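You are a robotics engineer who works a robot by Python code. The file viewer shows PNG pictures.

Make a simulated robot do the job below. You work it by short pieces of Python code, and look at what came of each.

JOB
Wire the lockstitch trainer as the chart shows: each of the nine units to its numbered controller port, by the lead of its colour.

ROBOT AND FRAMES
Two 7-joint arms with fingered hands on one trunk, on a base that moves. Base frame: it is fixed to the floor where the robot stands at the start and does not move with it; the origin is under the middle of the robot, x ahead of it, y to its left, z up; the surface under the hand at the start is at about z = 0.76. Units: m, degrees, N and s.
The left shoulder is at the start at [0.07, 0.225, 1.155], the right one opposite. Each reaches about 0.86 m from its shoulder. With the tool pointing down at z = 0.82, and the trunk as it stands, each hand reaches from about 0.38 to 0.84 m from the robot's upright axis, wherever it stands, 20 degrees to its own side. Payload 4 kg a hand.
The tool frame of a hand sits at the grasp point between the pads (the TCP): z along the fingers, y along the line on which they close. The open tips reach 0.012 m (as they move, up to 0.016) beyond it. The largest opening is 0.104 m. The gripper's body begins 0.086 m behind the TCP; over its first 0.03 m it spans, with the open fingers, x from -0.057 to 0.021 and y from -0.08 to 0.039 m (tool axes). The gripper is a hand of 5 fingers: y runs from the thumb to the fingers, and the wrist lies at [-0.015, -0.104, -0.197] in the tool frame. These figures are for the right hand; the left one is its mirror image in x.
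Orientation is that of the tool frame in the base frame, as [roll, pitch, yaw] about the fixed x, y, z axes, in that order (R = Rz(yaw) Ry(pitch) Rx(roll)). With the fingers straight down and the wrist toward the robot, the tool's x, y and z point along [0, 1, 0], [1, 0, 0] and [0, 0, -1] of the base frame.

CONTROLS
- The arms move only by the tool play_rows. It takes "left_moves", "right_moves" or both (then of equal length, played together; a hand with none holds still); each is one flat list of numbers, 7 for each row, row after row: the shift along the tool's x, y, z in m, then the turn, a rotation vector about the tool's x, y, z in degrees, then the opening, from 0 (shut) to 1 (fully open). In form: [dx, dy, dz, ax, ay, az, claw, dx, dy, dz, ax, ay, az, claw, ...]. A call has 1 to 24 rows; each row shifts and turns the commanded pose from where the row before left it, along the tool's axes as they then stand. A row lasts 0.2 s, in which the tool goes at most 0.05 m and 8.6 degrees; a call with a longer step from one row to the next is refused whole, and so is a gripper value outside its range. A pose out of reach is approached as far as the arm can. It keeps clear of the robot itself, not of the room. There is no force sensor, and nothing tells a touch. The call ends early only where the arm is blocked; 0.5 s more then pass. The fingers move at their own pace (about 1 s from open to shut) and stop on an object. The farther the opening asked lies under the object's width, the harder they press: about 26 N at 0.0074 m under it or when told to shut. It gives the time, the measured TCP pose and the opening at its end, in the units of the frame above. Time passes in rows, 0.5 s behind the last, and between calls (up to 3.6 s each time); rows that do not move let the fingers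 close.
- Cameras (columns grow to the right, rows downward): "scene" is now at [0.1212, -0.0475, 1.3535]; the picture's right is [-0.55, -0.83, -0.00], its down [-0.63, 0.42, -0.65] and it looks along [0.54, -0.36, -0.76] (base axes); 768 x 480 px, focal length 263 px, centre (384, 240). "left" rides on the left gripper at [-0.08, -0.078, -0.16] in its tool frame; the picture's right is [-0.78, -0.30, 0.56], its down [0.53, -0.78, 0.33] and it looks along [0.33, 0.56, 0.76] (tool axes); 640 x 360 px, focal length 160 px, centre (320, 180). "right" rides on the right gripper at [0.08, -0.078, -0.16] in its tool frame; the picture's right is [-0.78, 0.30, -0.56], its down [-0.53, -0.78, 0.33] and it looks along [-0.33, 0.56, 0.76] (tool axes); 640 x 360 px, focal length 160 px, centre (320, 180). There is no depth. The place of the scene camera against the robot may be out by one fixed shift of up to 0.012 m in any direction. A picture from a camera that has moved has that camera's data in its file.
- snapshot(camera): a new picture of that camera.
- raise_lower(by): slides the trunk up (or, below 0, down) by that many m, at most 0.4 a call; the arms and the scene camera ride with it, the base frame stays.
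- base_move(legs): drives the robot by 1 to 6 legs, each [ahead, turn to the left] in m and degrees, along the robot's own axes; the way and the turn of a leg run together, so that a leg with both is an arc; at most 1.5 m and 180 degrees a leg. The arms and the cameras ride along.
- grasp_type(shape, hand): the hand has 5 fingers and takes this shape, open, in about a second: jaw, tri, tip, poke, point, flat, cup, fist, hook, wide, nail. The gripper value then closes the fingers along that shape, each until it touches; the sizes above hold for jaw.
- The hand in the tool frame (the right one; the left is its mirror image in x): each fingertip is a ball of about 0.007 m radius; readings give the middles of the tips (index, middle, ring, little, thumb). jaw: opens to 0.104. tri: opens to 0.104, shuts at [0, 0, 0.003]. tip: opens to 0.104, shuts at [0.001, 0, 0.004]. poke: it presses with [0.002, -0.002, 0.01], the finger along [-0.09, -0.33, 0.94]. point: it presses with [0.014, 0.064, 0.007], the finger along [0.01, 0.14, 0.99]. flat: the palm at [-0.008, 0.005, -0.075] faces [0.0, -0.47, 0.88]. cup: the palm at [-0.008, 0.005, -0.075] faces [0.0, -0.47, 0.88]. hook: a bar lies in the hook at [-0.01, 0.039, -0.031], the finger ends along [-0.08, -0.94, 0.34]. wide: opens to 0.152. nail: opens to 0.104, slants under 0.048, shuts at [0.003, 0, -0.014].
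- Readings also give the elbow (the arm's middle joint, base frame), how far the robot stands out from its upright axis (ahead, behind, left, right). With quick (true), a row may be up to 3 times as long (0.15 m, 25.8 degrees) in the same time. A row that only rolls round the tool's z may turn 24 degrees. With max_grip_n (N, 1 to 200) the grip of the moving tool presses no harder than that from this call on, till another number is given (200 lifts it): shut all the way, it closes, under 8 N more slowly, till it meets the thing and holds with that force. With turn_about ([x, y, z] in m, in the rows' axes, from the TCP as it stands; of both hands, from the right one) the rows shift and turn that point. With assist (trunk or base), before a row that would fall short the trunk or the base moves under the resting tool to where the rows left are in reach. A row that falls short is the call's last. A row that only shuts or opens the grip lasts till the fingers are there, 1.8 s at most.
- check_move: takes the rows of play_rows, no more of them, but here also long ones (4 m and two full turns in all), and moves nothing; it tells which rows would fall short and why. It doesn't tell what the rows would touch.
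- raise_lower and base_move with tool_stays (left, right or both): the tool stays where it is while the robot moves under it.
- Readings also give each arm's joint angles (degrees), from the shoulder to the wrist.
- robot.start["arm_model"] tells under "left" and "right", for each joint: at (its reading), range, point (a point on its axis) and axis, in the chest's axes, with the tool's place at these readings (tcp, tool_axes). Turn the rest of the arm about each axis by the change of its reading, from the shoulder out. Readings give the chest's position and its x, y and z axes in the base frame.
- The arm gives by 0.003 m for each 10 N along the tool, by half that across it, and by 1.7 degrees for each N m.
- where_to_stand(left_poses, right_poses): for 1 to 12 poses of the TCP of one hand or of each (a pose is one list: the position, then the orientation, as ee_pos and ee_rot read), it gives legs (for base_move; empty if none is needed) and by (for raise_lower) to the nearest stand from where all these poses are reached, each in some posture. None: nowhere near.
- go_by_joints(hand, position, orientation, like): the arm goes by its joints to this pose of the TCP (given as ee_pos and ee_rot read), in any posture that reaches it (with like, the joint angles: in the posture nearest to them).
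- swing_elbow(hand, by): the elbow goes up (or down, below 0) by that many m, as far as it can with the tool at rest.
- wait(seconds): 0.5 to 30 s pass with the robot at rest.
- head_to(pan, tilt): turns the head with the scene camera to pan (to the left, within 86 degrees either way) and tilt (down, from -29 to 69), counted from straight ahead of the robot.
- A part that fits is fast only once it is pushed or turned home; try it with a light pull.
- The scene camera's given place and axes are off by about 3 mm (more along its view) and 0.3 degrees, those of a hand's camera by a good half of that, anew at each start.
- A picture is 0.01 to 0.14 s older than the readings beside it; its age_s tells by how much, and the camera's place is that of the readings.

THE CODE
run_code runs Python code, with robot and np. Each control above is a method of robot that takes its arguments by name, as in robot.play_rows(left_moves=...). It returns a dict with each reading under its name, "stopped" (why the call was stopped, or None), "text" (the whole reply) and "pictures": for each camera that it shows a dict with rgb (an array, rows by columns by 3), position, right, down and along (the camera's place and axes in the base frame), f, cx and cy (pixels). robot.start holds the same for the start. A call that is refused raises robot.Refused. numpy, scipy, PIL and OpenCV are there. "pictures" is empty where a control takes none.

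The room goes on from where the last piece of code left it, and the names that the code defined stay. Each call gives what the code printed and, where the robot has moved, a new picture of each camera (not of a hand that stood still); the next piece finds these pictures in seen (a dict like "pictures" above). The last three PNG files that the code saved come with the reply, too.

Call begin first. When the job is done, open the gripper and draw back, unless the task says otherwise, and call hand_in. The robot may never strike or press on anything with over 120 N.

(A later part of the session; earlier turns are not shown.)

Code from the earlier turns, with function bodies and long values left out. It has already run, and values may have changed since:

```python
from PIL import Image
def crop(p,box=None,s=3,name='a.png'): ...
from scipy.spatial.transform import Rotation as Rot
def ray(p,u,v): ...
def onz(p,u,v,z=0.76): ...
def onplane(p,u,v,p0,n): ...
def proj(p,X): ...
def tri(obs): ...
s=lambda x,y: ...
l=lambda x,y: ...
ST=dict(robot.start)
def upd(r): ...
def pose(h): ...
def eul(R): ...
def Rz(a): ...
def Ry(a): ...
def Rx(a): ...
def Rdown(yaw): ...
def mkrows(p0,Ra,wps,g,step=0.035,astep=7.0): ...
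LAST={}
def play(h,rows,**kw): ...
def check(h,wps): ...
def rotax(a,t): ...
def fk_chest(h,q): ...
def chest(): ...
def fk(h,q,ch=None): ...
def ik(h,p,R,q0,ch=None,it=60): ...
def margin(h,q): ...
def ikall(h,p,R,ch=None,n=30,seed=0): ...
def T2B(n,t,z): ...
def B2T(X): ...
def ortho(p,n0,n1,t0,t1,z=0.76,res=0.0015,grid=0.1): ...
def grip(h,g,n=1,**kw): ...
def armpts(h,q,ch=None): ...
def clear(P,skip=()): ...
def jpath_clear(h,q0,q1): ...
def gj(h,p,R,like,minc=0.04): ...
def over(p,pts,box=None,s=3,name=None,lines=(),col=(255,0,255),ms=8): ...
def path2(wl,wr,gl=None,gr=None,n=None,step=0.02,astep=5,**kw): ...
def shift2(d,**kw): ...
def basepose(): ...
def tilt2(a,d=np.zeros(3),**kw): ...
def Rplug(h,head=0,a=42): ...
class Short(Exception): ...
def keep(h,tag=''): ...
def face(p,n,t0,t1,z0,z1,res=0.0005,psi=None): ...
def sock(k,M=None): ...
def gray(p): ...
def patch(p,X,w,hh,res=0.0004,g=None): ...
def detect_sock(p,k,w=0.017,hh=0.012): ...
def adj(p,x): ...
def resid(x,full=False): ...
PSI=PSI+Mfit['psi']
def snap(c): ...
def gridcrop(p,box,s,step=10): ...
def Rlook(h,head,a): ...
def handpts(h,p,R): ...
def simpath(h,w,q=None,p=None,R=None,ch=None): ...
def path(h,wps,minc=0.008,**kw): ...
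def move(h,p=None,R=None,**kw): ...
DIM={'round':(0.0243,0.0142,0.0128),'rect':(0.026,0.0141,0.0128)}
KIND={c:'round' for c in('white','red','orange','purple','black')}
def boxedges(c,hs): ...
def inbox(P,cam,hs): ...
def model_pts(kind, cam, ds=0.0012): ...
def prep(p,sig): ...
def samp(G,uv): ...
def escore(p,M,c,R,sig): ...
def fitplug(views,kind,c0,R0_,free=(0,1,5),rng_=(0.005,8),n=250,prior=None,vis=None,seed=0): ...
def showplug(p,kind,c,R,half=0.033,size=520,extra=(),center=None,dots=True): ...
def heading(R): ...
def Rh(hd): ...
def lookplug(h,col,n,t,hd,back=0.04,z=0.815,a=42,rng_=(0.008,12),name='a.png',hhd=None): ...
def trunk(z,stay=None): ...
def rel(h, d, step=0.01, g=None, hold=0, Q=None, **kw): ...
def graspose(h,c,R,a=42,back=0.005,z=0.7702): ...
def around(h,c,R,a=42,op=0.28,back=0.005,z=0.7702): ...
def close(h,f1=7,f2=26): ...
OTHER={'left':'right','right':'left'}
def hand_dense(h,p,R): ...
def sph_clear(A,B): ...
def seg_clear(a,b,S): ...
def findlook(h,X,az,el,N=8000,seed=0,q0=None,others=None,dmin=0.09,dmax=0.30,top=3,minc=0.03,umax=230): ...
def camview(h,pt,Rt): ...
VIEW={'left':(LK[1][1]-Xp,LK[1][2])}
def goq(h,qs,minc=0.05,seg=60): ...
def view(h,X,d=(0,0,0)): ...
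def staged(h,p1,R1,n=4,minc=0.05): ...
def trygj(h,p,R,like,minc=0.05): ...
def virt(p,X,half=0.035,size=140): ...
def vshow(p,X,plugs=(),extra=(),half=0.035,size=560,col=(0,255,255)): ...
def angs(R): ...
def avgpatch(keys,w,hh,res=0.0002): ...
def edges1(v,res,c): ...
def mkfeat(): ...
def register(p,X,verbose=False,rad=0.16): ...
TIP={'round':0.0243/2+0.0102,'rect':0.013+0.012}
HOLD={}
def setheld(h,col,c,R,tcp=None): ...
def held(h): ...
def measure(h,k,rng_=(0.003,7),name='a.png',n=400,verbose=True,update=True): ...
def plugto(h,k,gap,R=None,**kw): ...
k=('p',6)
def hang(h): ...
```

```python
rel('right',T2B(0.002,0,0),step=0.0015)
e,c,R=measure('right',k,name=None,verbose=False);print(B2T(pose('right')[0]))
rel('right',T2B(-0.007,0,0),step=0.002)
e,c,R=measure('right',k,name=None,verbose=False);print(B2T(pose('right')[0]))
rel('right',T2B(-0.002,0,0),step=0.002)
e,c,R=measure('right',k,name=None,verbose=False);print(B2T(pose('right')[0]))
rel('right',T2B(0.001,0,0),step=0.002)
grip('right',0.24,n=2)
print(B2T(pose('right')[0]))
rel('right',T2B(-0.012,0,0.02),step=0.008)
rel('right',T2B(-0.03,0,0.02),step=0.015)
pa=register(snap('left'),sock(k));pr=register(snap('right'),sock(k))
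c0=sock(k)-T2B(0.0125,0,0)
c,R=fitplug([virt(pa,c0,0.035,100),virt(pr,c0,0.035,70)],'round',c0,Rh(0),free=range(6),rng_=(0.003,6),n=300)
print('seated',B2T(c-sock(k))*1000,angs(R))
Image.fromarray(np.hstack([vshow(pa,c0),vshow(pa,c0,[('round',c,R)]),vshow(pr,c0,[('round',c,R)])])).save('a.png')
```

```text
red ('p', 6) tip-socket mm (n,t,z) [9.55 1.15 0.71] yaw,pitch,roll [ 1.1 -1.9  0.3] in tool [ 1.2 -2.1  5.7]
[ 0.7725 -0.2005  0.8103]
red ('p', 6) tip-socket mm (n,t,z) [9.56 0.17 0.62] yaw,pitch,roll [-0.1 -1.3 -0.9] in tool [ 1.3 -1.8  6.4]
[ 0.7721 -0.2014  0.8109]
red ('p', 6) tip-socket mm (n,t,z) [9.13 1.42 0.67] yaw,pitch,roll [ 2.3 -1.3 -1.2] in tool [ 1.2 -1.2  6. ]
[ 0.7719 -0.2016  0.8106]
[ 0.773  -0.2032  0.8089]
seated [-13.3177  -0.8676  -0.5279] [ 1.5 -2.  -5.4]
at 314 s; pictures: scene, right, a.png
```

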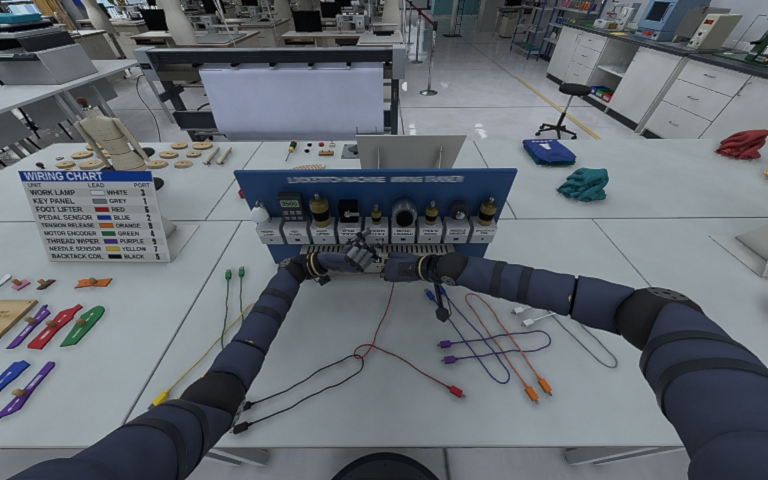

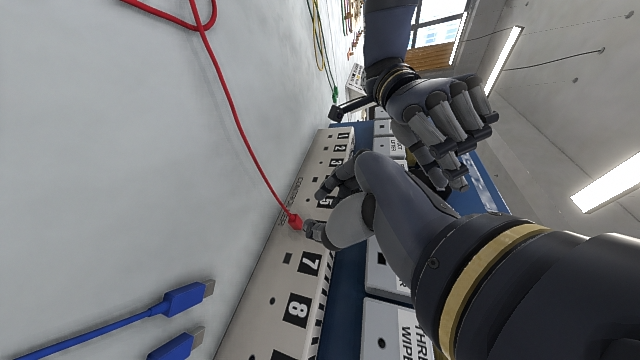

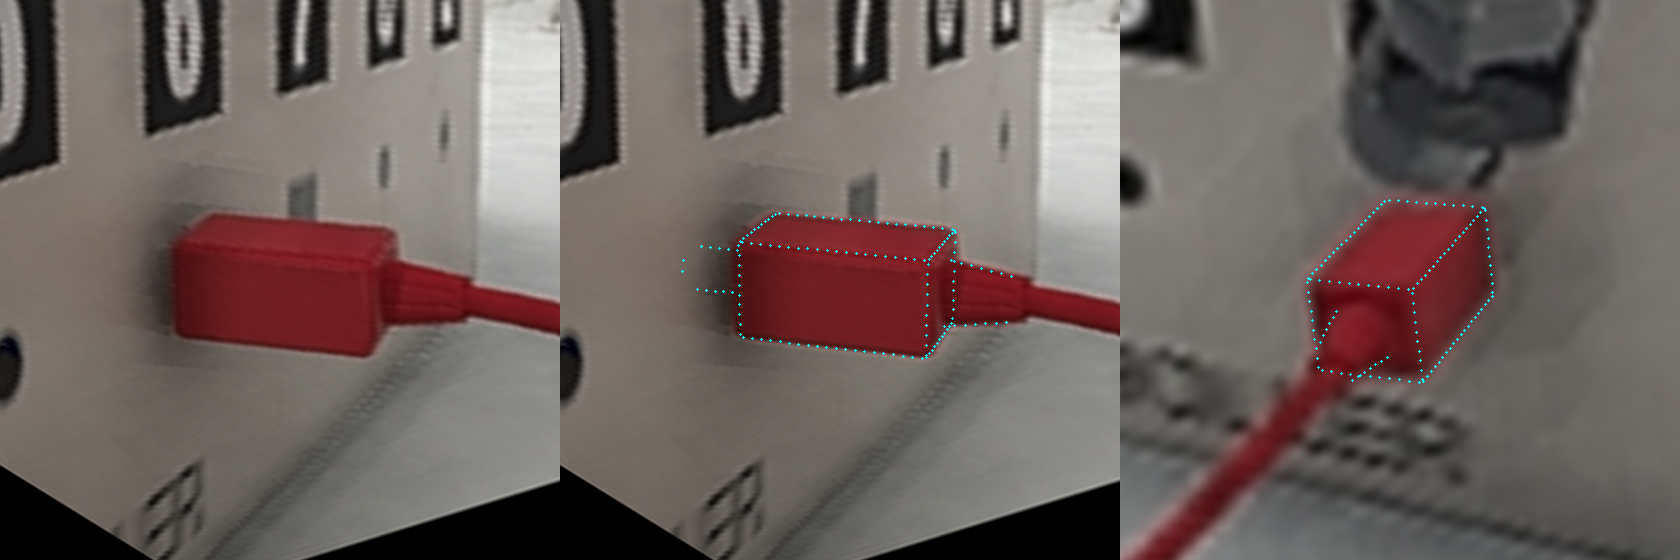

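```python
cS,RS=c,R
pg=cS-T2B(0.008,0,0)+[0,0,0.0028];Rg=Rplug('right',0)
move('right',pg+T2B(-0.012,0,0.02),Rg,minc=0.0)
rel('right',pg-pose('right')[0],step=0.006)
print(B2T(pose('right')[0]-pg)*1000)
close('right');setheld('right','red',cS,RS)
e,c,R=measure('right',k,name='a.png',verbose=False);print(B2T(pose('right')[0]))
for i in range(3):
    rel('right',T2B(0.0035,0,-0.0012),step=0.002)
    e,c,R=measure('right',k,name='b.png',verbose=False);print(B2T(pose('right')[0]),ST['right_fingertips'][0],ST['right_fingertips'][4])
```

```text
[-2.2585 -1.3777  0.7279]
closed 0.0097 0.0083 [0.0009, 0.0114, 0.0035] [0.0002, -0.0105, 0.0026]
red ('p', 6) tip-socket mm (n,t,z) [9.06 0.23 0.52] yaw,pitch,roll [ 2.1 -1.7 -7.1] in tool [-4.4  0.3  8.6]
[ 0.7658 -0.2037  0.8083]
red ('p', 6) tip-socket mm (n,t,z) [ 9.63 -1.09  0.37] yaw,pitch,roll [-0.2 -3.2 -7. ] in tool [-4.4  0.5  8.5]
[ 0.7665 -0.2043  0.8075] [0.0009, 0.0114, 0.0035] [0.0002, -0.0105, 0.0026]
red ('p', 6) tip-socket mm (n,t,z) [ 9.12 -1.15  0.18] yaw,pitch,roll [-0.8 -3.7 -7.4] in tool [-4.7 -0.6  7.2]
[ 0.7666 -0.203   0.806 ] [0.0009, 0.0114, 0.0035] [0.0002, -0.0105, 0.0026]
red ('p', 6) tip-socket mm (n,t,z) [ 9.49 -2.08 -0.07] yaw,pitch,roll [-2.9 -4.8 -7.2] in tool [-3.6  0.2  7.7]
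[ 0.7676 -0.204   0.8064] [0.0009, 0.0114, 0.0035] [0.001, -0.011, 0.0017]
at 321 s; pictures: scene, right, a.png, b.png
```

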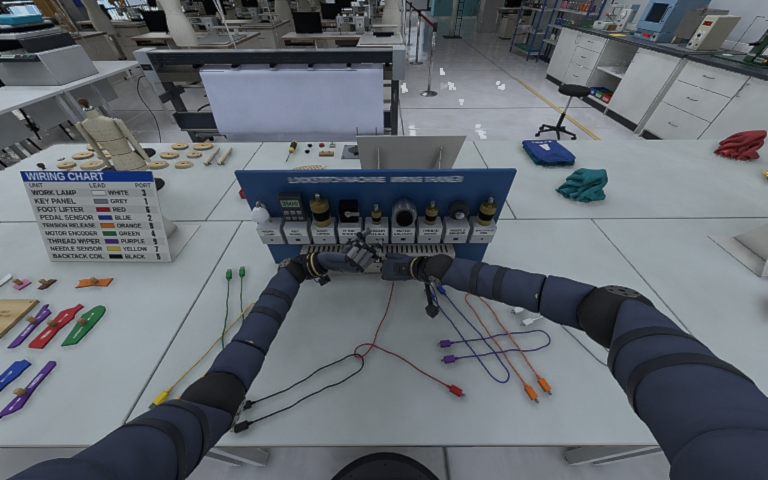

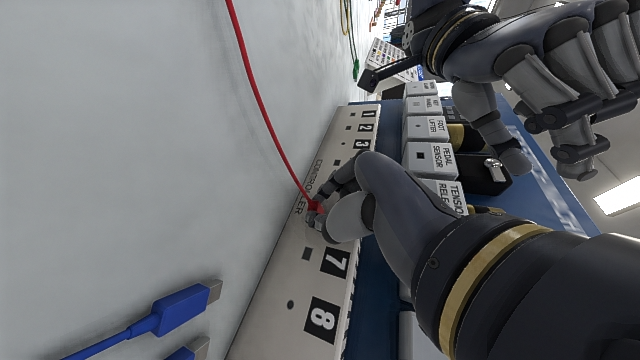

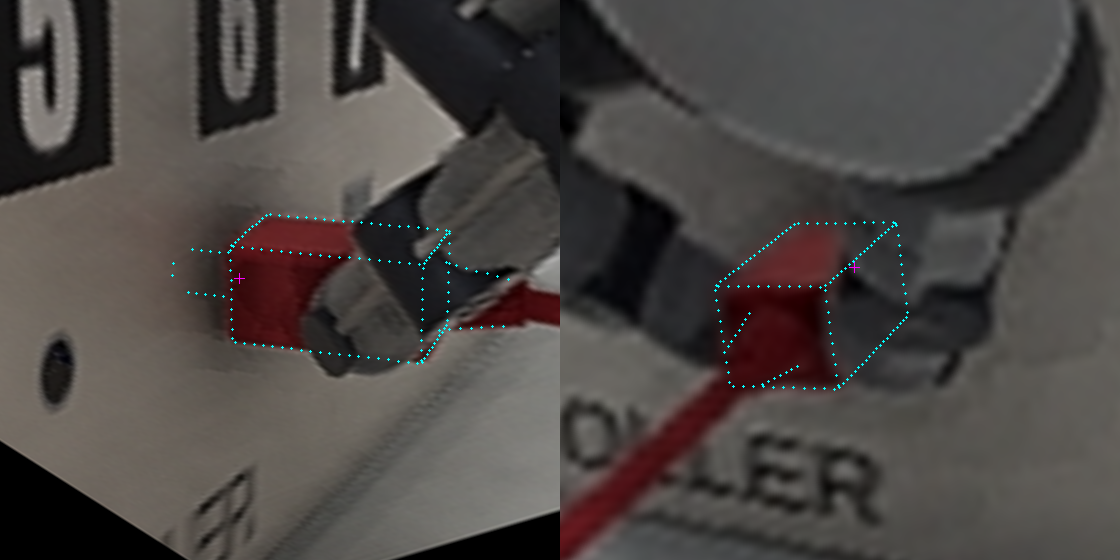

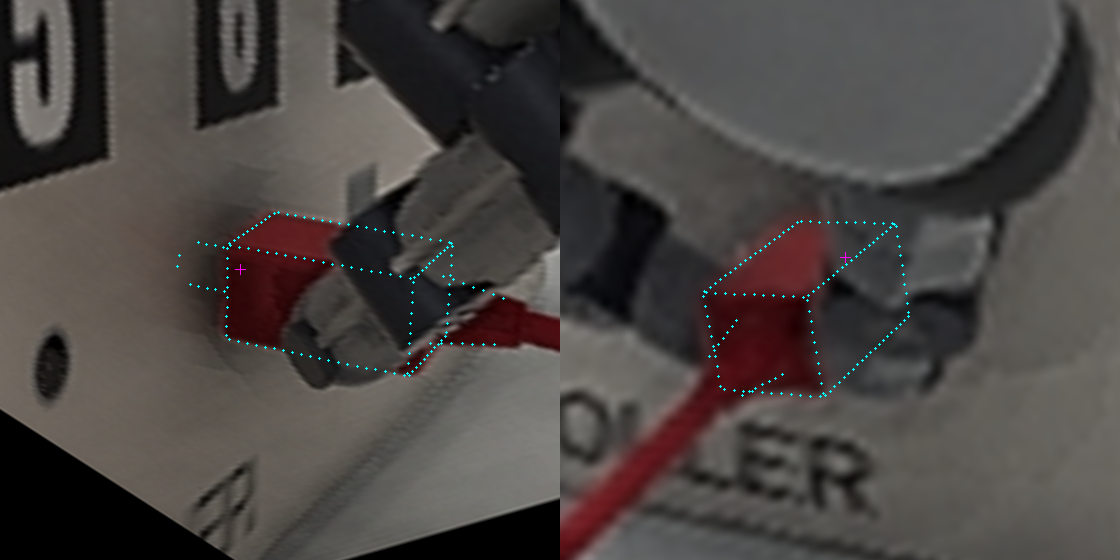

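```python
rel('right',T2B(-0.009,0,0.0035),step=0.003)
grip('right',0.24,n=2)
rel('right',T2B(-0.012,0,0.02),step=0.008);rel('right',T2B(-0.03,0,0.02),step=0.015)
def seated(k,kind,views,name='a.png'):
    c0=sock(k)-T2B(DIM[kind][0]/2+0.001,0,0)
    c,R=fitplug([virt(p,c0,0.035,90) for p in views],kind,c0,Rh(0),free=range(6),rng_=(0.003,6),n=300)
    print(k,'seated: gap mm %.1f'%(-(B2T(c-sock(k))[0]+DIM[kind][0]/2)*1000),np.round(B2T(c-sock(k))[1:]*1000,1),angs(R))
    if name: Image.fromarray(np.hstack([vshow(p,c0,[(kind,c,R)],size=420) for p in views])).save(name)
seated(k,'round',[register(snap(h),sock(k)) for h in('left','right')])
view('left',sock(k),(-0.08,0.22,0.06))
move('left',T2B(0.62,0.22,1.0),Rplug('left',-20,50))
move('right',T2B(0.62,-0.55,1.05))
def table(name='b.png',box=(0.3,0.86,-0.85,0.42),res=0.0008):
    p=snap('scene');Image.fromarray(ortho(p,*box,0.766,res,0.1)).save(name);return p
ps=table()
```

```text
('p', 6) seated: gap mm 1.1 [-0.6 -1.1] [ 0.3 -3.5 -6. ]
at 333 s; pictures: scene, right, left, a.png, b.png
```

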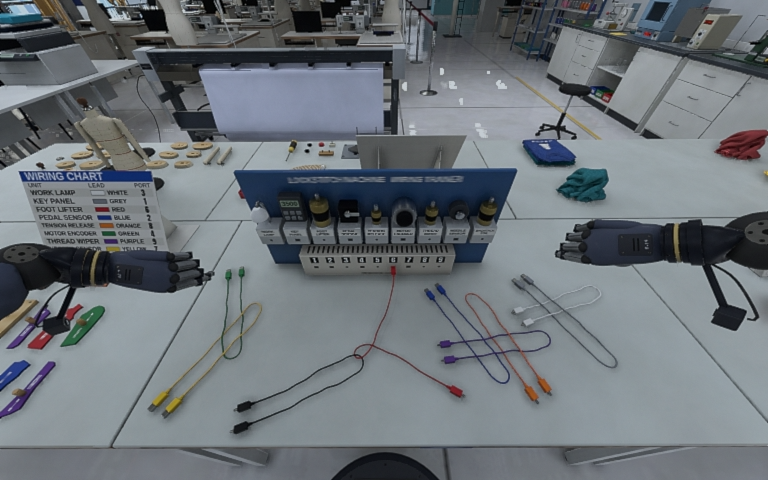

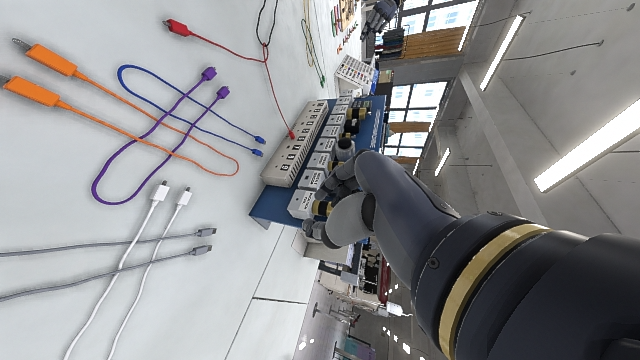

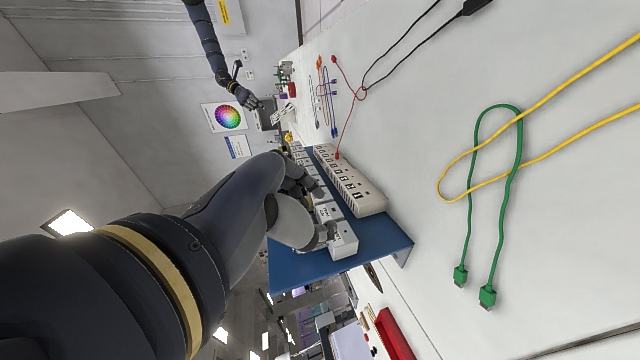

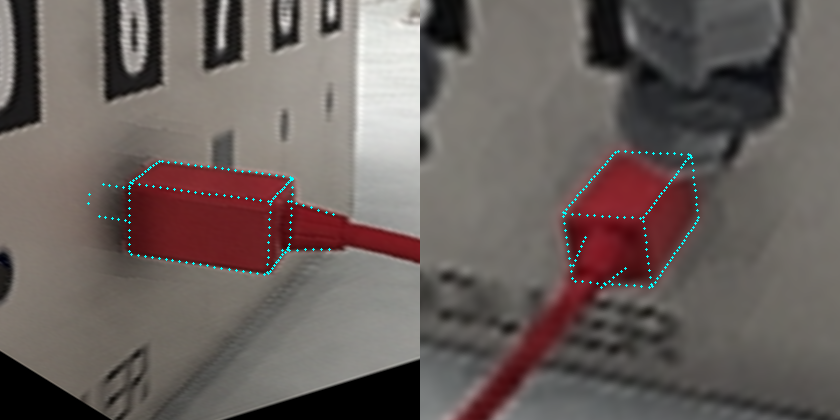

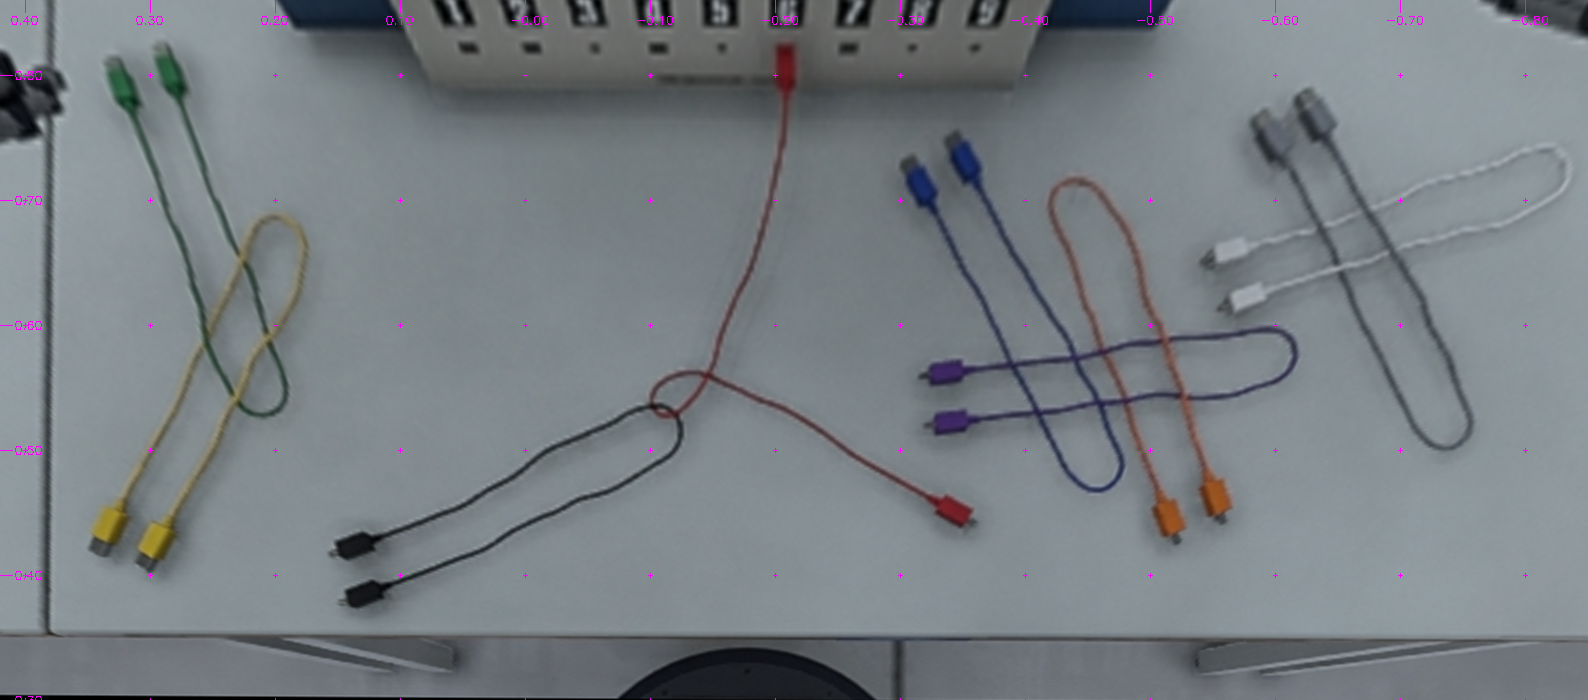

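```python
print(ST['right_joint angles'],ST['left_joint angles'])
ok=trygj('right',T2B(0.62,-0.5,1.05),Rplug('right',30,50),[20,45,-35,90,-90,60,60])
trunk(1.15,stay='both')
print(ST['right_joint angles'],ST['left_joint angles'])
w=[(T2B(0.55,-0.2,0.92),Rplug('right',60)),(T2B(0.42,0.15,0.86),Rplug('right',105)),(T2B(0.425,0.135,0.77),Rplug('right',105))]
print(simpath('right',w));print(check('right',w)[:500])
```

```text
[70.4, 93.8, -76.7, 111.9, 127.3, -40.8, -106.1] [-9.1, 76.6, 4.3, 95.4, -46.4, 62.3, 39.5]
ok [ 16.  71.  -9. 100. -54.  72.  51.] [16.0, 72.3, -10.4, 100.6, -52.9, 70.9, 50.2]
[29.8, 73.3, -11.0, 100.9, -51.8, 78.0, 61.2] [-12.3, 81.0, 17.8, 98.1, -45.0, 67.2, 49.4]
(array([ 56.62  , -21.    , -88.2993,  42.9007, -67.9433,  77.5484,  29.6661]), np.float64(0.06426758242820364), np.float64(2.0), {'table': np.float64(0.025725793019095736), 'trainer': np.float64(0.14778529949935953), 'chart': np.float64(0.5222135025387036), 'card2': np.float64(0.7071446564526402), 'panel': np.float64(0.19478529949935947), 'enc': np.float64(0.13867713214309743)})
right hand would fall short: row 2, 3 (row 2: the arm would meet the robot's body; short by 0.027 m and 3.0 degrees; no clear posture reaches the last pose from here; it does with the tool turned by [-2.0, -11.0, -10.0] degrees about the base axes; with assist the robot looks for a place from which the rows are in reach)
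right fingertips at the last pose, as now bent (base frame): [[0.424, -0.035, 0.768], [0.444, -0.066, 0.812], [0.448, -0.06, 0.829], [0.449, -0.057, 0.841], [0.464, -0.042, 0.76
at 340 s; pictures: scene, right
```

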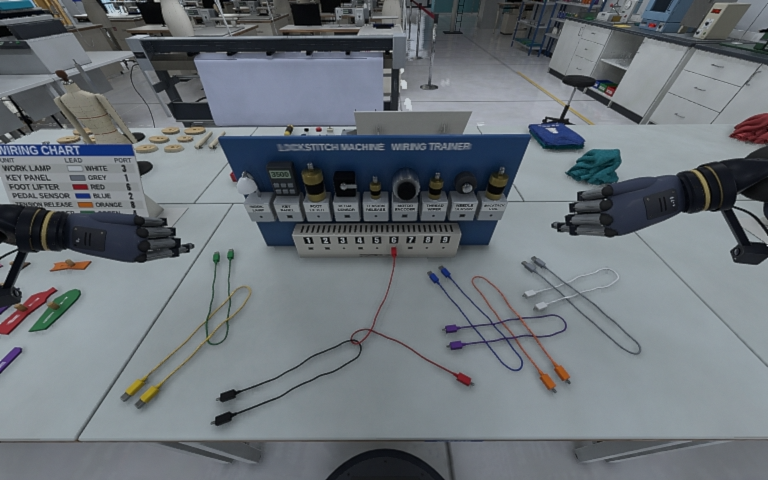

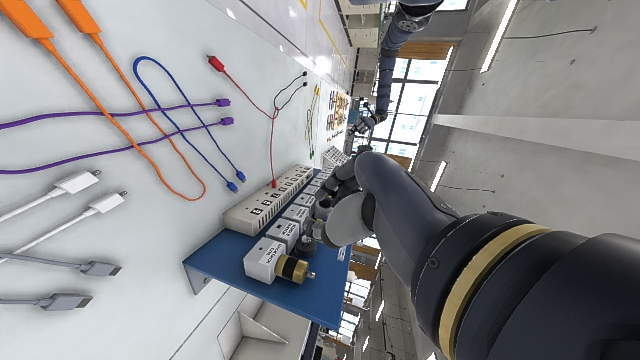

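```python
def wrap(a): return (a+180)%360-180
def hover(h,col,n,t,hd,rev=False,a=42,fwd=0.04,z=0.815,rng_=(0.008,12),via=True):
    hh=wrap(hd+180) if rev else hd
    c=T2B(n,t,0.7664);p=np.r_[(c+Rh(hh)[:,0]*fwd)[:2],z];R=Rplug(h,hh,a)
    if via: path(h,[(p+[0,0,0.06],R),(p,R)],g=0.28)
    else: move(h,p,R,g=0.28)
    pic=snap(h);c0=c
    c,Rp=fitplug([virt(pic,c0,0.04,110)],KIND[col],c0,Rh(hd),rng_=rng_,n=400)
    print(col,'at',B2T(c),'heading %.1f'%heading(Rp),'q',ST[h+'_joint angles'])
    LAST['hov']=(h,col,c,Rp,rev,a,pic)
    Image.fromarray(np.hstack([vshow(pic,c,[(KIND[col],c,Rp)],half=0.04,size=480),vshow(pic,c,half=0.12,size=480)])).save('a.png')
def grab(back=0.007,z=0.7702,op=0.28,lift=0.03,f2=26):
    h,col,c,Rp,rev,a,pic=LAST['hov'];hh=wrap(heading(Rp)+(180 if rev else 0));d=Rh(hh)[:,0]
    if rev: back=0.002
    Rt=Rplug(h,hh,a);p=np.r_[(c-d*back)[:2],z]+Rt[:,1]*0.001
    move(h,p+[0,0,0.03],Rt,g=op,step=0.02)
    e=p+[0,0,0.03]-pose(h)[0];rel(h,e*0.6+[0,0,-0.022],step=0.012)
    e=p+[0,0,0.008]-pose(h)[0];rel(h,e*0.5+[0,0,-0.008],step=0.004)
    print('around err mm',np.round(B2T(pose(h)[0]-p)*1000,1))
    p0=snap(h);close(h,f2=f2);setheld(h,col,c,Rp,(p,Rt))
    rel(h,[0,0,lift],step=0.008);p1=snap(h);c1,R1=held(h)
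    Image.fromarray(np.hstack([vshow(p0,c,[(KIND[col],c,Rp)],size=420),vshow(p1,c1,[(KIND[col],c1,R1)],size=420)])).save('b.png')
def tool_for(h,c,Rp):
    col,cH,RH=HOLD[h];Rt=Rp@RH.T;return c-Rt@cH,Rt
def carry(h,pts,step=0.025,astep=6,**kw):
    return path(h,[tool_for(h,T2B(n,t,z),Rh(hd)) for n,t,z,hd in pts],step=step,astep=astep,**kw)
def place(h,n,t,hd):
    carry(h,[(n,t,0.785,hd)],step=0.015)
    p,Rt=tool_for(h,T2B(n,t,0.7664),Rh(hd));rel(h,[0,0,p[2]-pose(h)[0][2]],step=0.006)
    grip(h,0.27,n=3);rel(h,[0,0,0.05],step=0.012);HOLD.pop(h)
trunk(1.27,stay='both')
for a in(0,20,42):
    print(a,simpath('left',[(T2B(0.45,0.13,0.88),Rplug('left',-72,a)),(T2B(0.425,0.135,0.77),Rplug('left',-72,a)),(T2B(0.58,0.0,0.79),Rplug('left',-100,a))])[:3])
hover('left','black',0.424,0.135,110,rev=True,a=25)
```

```text
0 (array([  45.5784,   19.9078,  -62.5785,   65.1693, -112.6866,  112.5775,   30.9787]), np.float64(8.899126346200673e-05), np.float64(2.4225397006229343))
20 (array([  42.653 ,   23.7369,  -54.3729,   62.3058, -103.8914,  109.9305,   14.7446]), np.float64(9.943952202909804e-05), np.float64(5.069538883723212))
42 (array([ 41.5884,  23.5154, -48.0927,  49.5412, -94.3225, 110.9353,  -6.8053]), np.float64(9.487659334968376e-05), np.float64(4.064727985497612))
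black at [0.4178 0.1405 0.7664] heading 109.4 q [8.3, 59.2, -35.1, 101.6, -83.6, 87.2, 33.4]
at 345 s; pictures: scene, left, a.png
```

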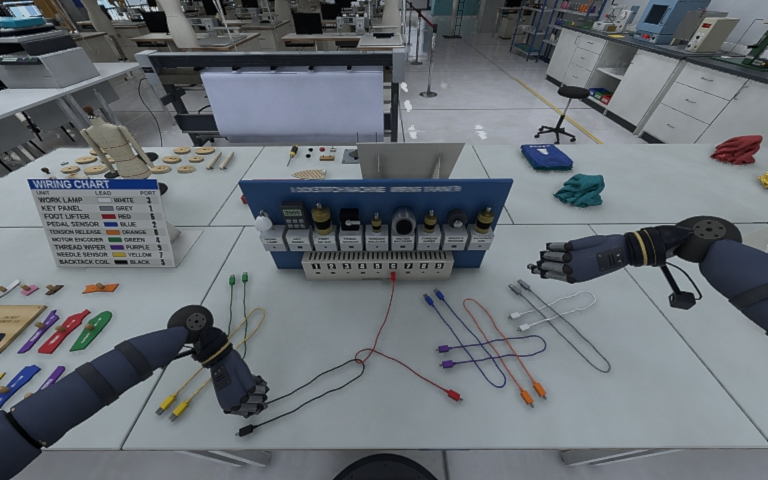

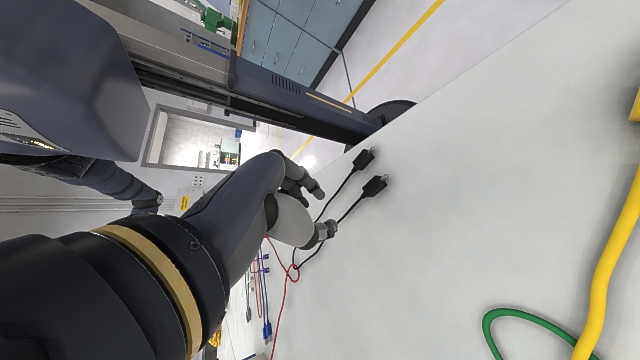

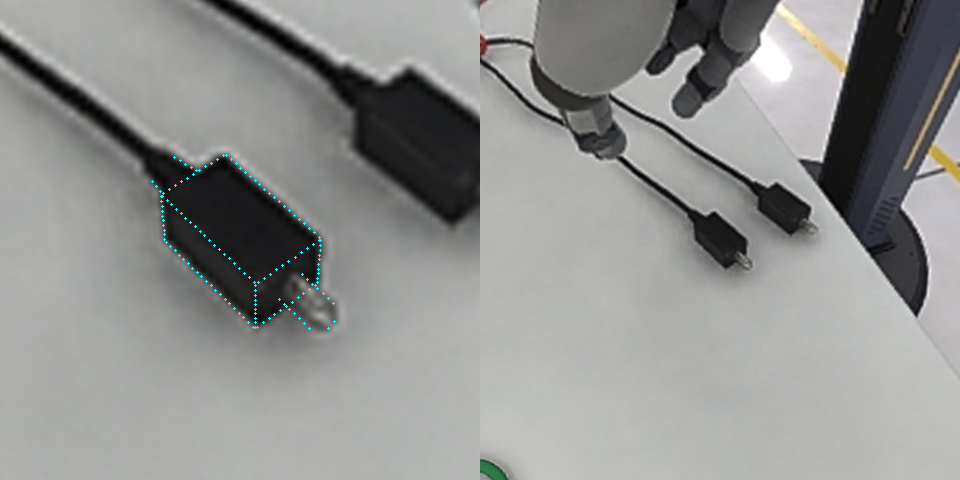

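```python
grab(op=0.25,f2=14)
carry('left',[(0.50,0.08,0.80,100),(0.57,0.0,0.80,85)])
place('left',0.57,0.0,85)
move('left',T2B(0.58,0.2,0.98),Rplug('left',-30,42))
ps=table('c.png',(0.3,0.86,-0.5,0.42))
```

```text
around err mm [0.4 1.3 2.2]
closed 0.0091 0.0086 [0.0002, 0.013, 0.0043] [0.0004, -0.0111, 0.0029]
at 362 s; pictures: scene, left, b.png, c.png
```

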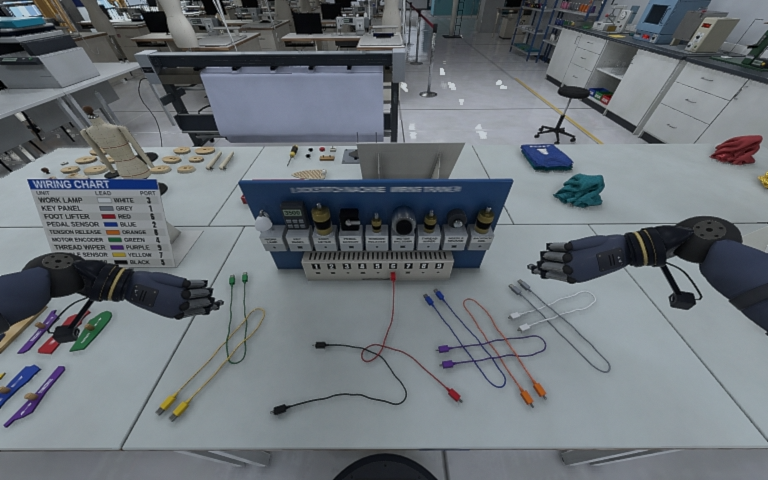

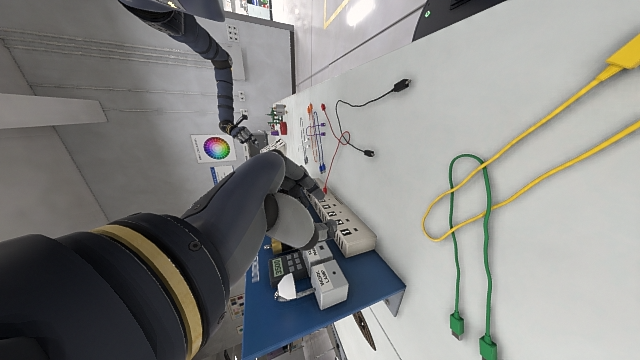

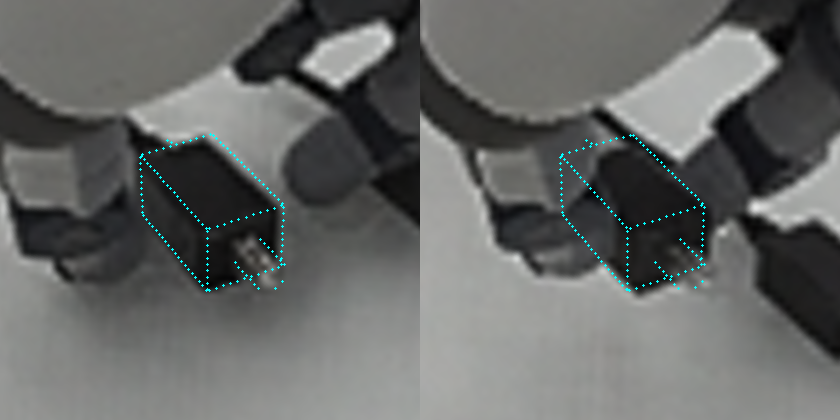

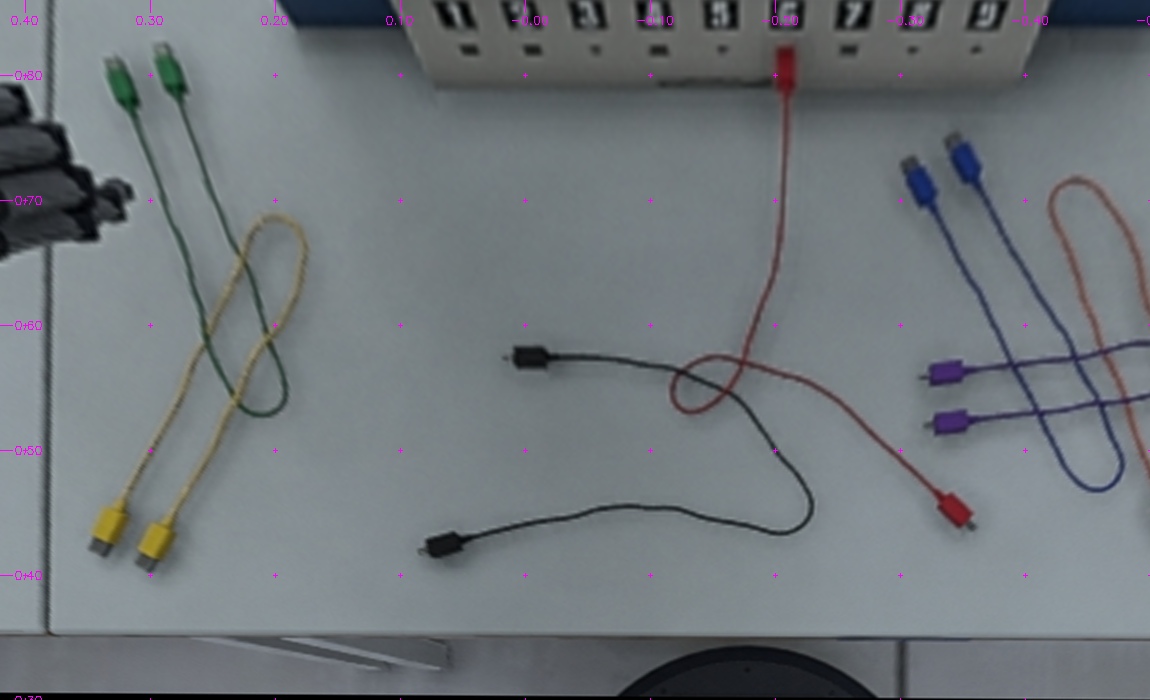

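```python
trunk(1.19,stay='both')
move('right',T2B(0.58,-0.25,0.93),Rplug('right',50))
hover('right','black',0.572,-0.001,90,fwd=0.02)
grab()
```

```text
black at [ 0.5702 -0.0008  0.7664] heading 90.5 q [59.8, -7.0, -78.2, 48.2, -68.0, 79.6, 30.0]
around err mm [0.5 0.5 1.4]
closed 0.0092 0.0077 [0.0009, 0.0114, 0.0037] [-0.0004, -0.0106, 0.0034]
at 374 s; pictures: scene, right, a.png, b.png
```

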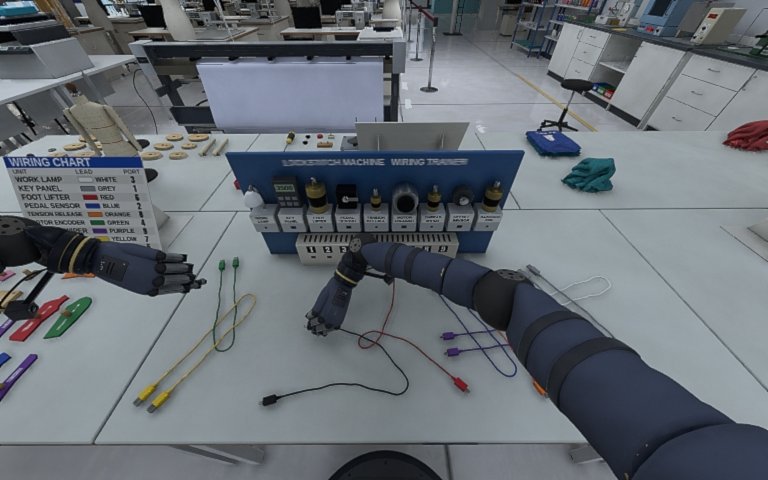

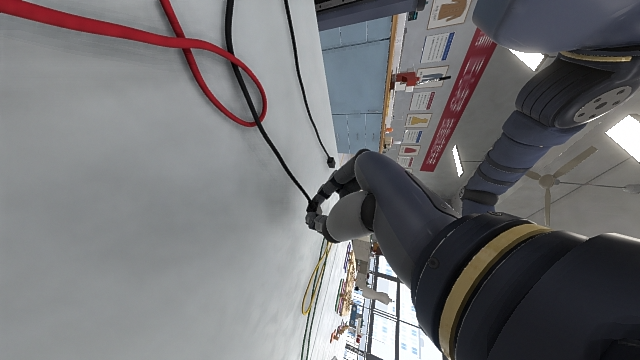

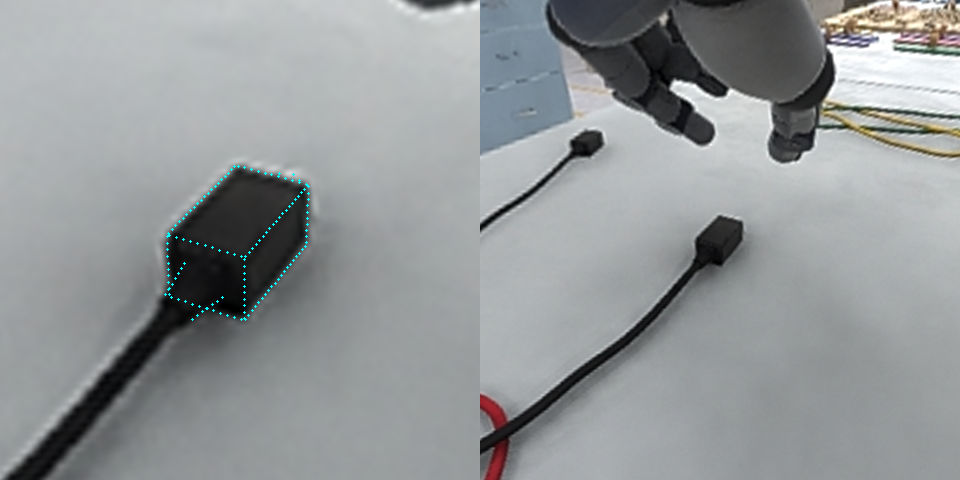

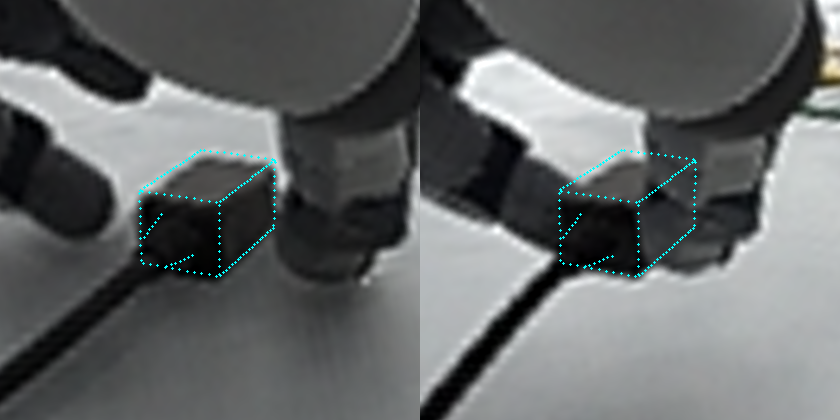

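```python
def toview(h,k,up=0.0):
    X=sock(k)+T2B(-0.013,0,up);sg=1 if h=='left' else -1
    path(h,[(X+VIEW[h][0]+T2B(-0.04,sg*0.13,0.04),VIEW[h][1]),(X+VIEW[h][0],VIEW[h][1])])
def fromview(h,n=0.60,t=None,z=1.02):
    sg=1 if h=='left' else -1;p=B2T(pose(h)[0])
    move(h,T2B(p[0]-0.05,p[1]+sg*0.12,p[2]+0.04))
    t=(max(p[1]+0.2,0.2) if h=='left' else min(p[1]-0.2,-0.52)) if t is None else t
    move(h,T2B(n,t,max(z,p[2])),Rplug(h,-sg*25,50))
k=('p',5)
carry('right',[(0.60,-0.06,0.82,60),(0.68,-0.14,0.82,15),(0.72,-0.155,0.81,0)])
plugto('right',k,0.008,step=0.015,minc=0.002)
toview('left',k)
e,c,R=measure('right',k)
```

```text
reg n 350 med|r| 0.14 shift mm [ 0.5  0.2 -0.8] rot [-1.  -1.   0.6]
reg n 218 med|r| 0.12 shift mm [0.8 0.5 0.1] rot [-0.3 -0.1 -0.6]
black ('p', 5) tip-socket mm (n,t,z) [-5.97 -1.15 -3.  ] yaw,pitch,roll [-3.  -0.1 -3.6] in tool [-2.9  0.2  9.9]
at 382 s; pictures: scene, right, left, a.png
```

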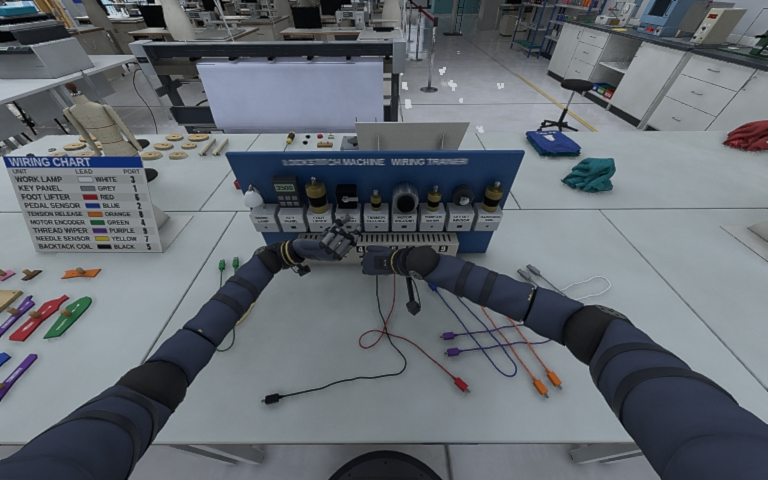

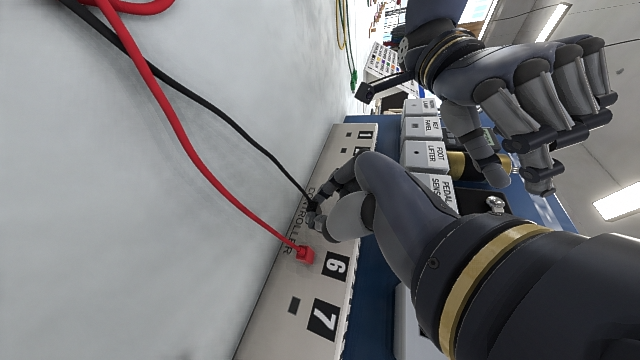

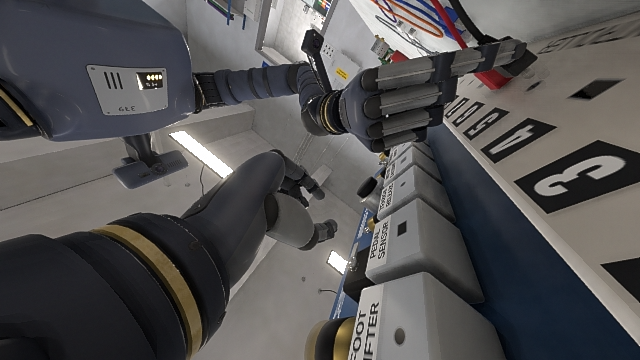

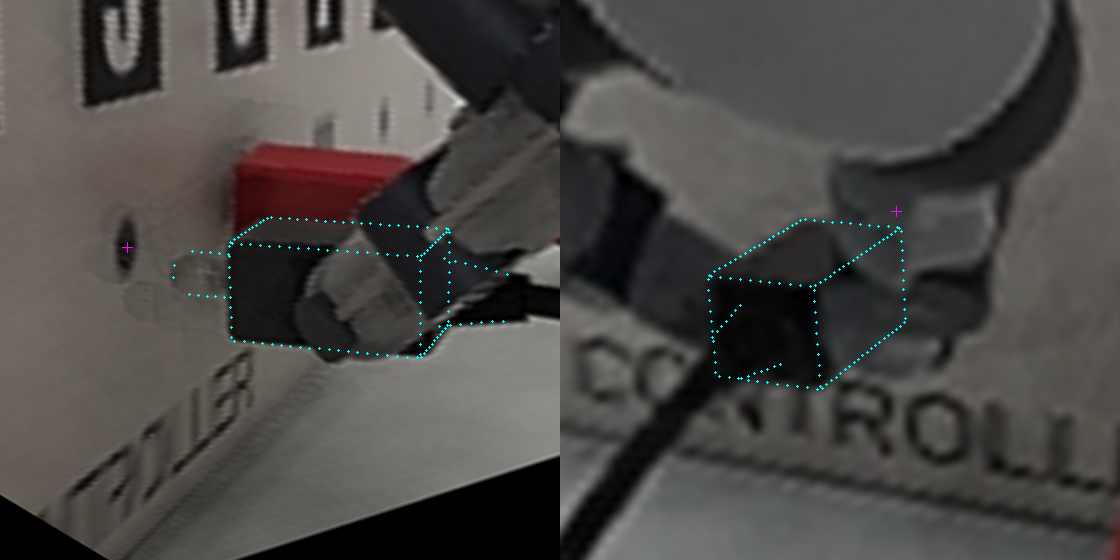

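```python
def align(h,k,e,c,R,gap=0.0025,iters=4,yaw=None,tol=0.00055):
    kind=KIND[HOLD[h][0]];yaw=(1.0 if h=='right' else -1.0) if yaw is None else yaw
    for i in range(iters):
        A=angs(R)-[yaw,0,0]
        if i>0 and np.hypot(e[1],e[2])<tol and np.abs(A[:2]).max()<2.5 and (kind=='round' or abs(A[2])<2.5) and abs(e[0]+gap)<0.0015: break
        gain=0.9 if i==0 else 0.6
        if kind=='round' and abs(A[2])<12: A[2]=0
        Q=Rz(PSI)@Rot.from_euler('ZYX',-gain*A,degrees=True).as_matrix()@Rz(-PSI)
        tip=c+R[:,0]*TIP[kind];pt=pose(h)[0]
        d=(tip+Q@(pt-tip)-pt)+T2B(-gap-e[0],-e[1],-e[2])
        rel(h,d,step=0.003,Q=Q)
        e,c,R=measure(h,k,verbose=False,name='a.png')
    return e,c,R
FULL={'round':0.0087,'rect':0.0105}
def push(h,k,e,c,R,maxlag=0.0105,slope=-0.15,nmax=12):
    kind=KIND[HOLD[h][0]];cmd=e[0];home=0
    for i in range(nmax):
        lag=cmd-e[0]
        if e[0]<0.002: st=min(0.0055,max(0.003-cmd,0.002));lat=-0.6*e[1:]
        else: st=0.003;lat=-0.5*B2T(c-sock(k))[1:]
        if e[0]>FULL[kind]:
            home+=1
            if lag>0.0065 and home>=2: break
            lat=lat*0.5
        if lag>maxlag or (e[0]<0.0012 and lag>0.0035): print('no progress');break
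        lat=np.clip(lat,-0.001,0.001)
        rel(h,T2B(st,lat[0],lat[1]+(slope*st if e[0]>0.001 else 0)),step=0.0015);cmd+=st
        e,c,R=measure(h,k,verbose=False,name='b.png',n=200,rng_=(0.0025,6));print('    cmd %.1f lag %.1f'%(cmd*1000,(cmd-e[0])*1000))
    LAST['lag']=cmd-e[0];LAST['tcp_loaded']=pose(h)[0]
    return e,c,R,e[0]>FULL[kind]
def unload(h,extra=0.0):
    lag=max(LAST['lag']-0.002,0)+extra
    rel(h,T2B(-lag,0,0.15*lag),step=0.003);LAST['lag']=0.002-extra
def release(h,k,pull=0.002):
    col=HOLD[h][0];unload(h,pull)
    measure(h,k,verbose=False,name=None,n=150)
    rel(h,T2B(pull,0,0),step=0.003)
    grip(h,0.23,n=2);HOLD.pop(h)
    rel(h,T2B(-0.012,0,0.02),step=0.008);rel(h,T2B(-0.03,0,0.02),step=0.015)
    seated(k,KIND[col],[register(snap(x),sock(k)) for x in(OTHER[h],h)],'c.png')
e,c,R=align('right',k,e,c,R)
e,c,R,ok=push('right',k,e,c,R);print(ok)
```

```text
black ('p', 5) tip-socket mm (n,t,z) [-2.06 -2.1  -0.35] yaw,pitch,roll [-1.4  0.4 -2.8] in tool [-3.  -0.7  9. ]
black ('p', 5) tip-socket mm (n,t,z) [-2.28  1.08  0.64] yaw,pitch,roll [ 1.8 -0.1 -2.7] in tool [-3.3 -0.1  9.5]
black ('p', 5) tip-socket mm (n,t,z) [-2.55 -0.38 -0.94] yaw,pitch,roll [ 0.2  0.4 -1.7] in tool [-3.1 -0.2  8.8]
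black ('p', 5) tip-socket mm (n,t,z) [-2.32  1.21  0.74] yaw,pitch,roll [ 2.  -0.8 -3.4] in tool [-2.8  0.2  8.6]
black ('p', 5) tip-socket mm (n,t,z) [ 1.46 -0.71  0.11] yaw,pitch,roll [ 0.3 -0.8 -1.7] in tool [-2.3 -0.7 10.6]
    cmd 3.0 lag 1.5
black ('p', 5) tip-socket mm (n,t,z) [ 2.42 -1.08  0.19] yaw,pitch,roll [-2.9 -0.4 -0.9] in tool [-1.7  0.4  9.6]
    cmd 5.0 lag 2.6
black ('p', 5) tip-socket mm (n,t,z) [ 3.35 -0.29  0.2 ] yaw,pitch,roll [-2.  -0.3 -0.4] in tool [-1.  -0.1  8.5]
    cmd 8.0 lag 4.7
black ('p', 5) tip-socket mm (n,t,z) [ 4.4  -0.09  0.11] yaw,pitch,roll [-0.9 -0.8 -0.7] in tool [-2.1 -0.2  8.6]
    cmd 11.0 lag 6.6
black ('p', 5) tip-socket mm (n,t,z) [6.   0.09 0.01] yaw,pitch,roll [-0.9 -2.   0.1] in tool [-1.3  0.1  7.4]
    cmd 14.0 lag 8.0
black ('p', 5) tip-socket mm (n,t,z) [10.07 -0.32  0.04] yaw,pitch,roll [-1.3 -1.  -0.6] in tool [-2.1 -0.5  7.2]
    cmd 17.0 lag 6.9
black ('p', 5) tip-socket mm (n,t,z) [10.15 -0.46 -0.06] yaw,pitch,roll [-1.2 -0.2  0.3] in tool [-1.8 -0.2  7. ]
    cmd 20.0 lag 9.8
True
at 391 s; pictures: scene, right, a.png, b.png
```

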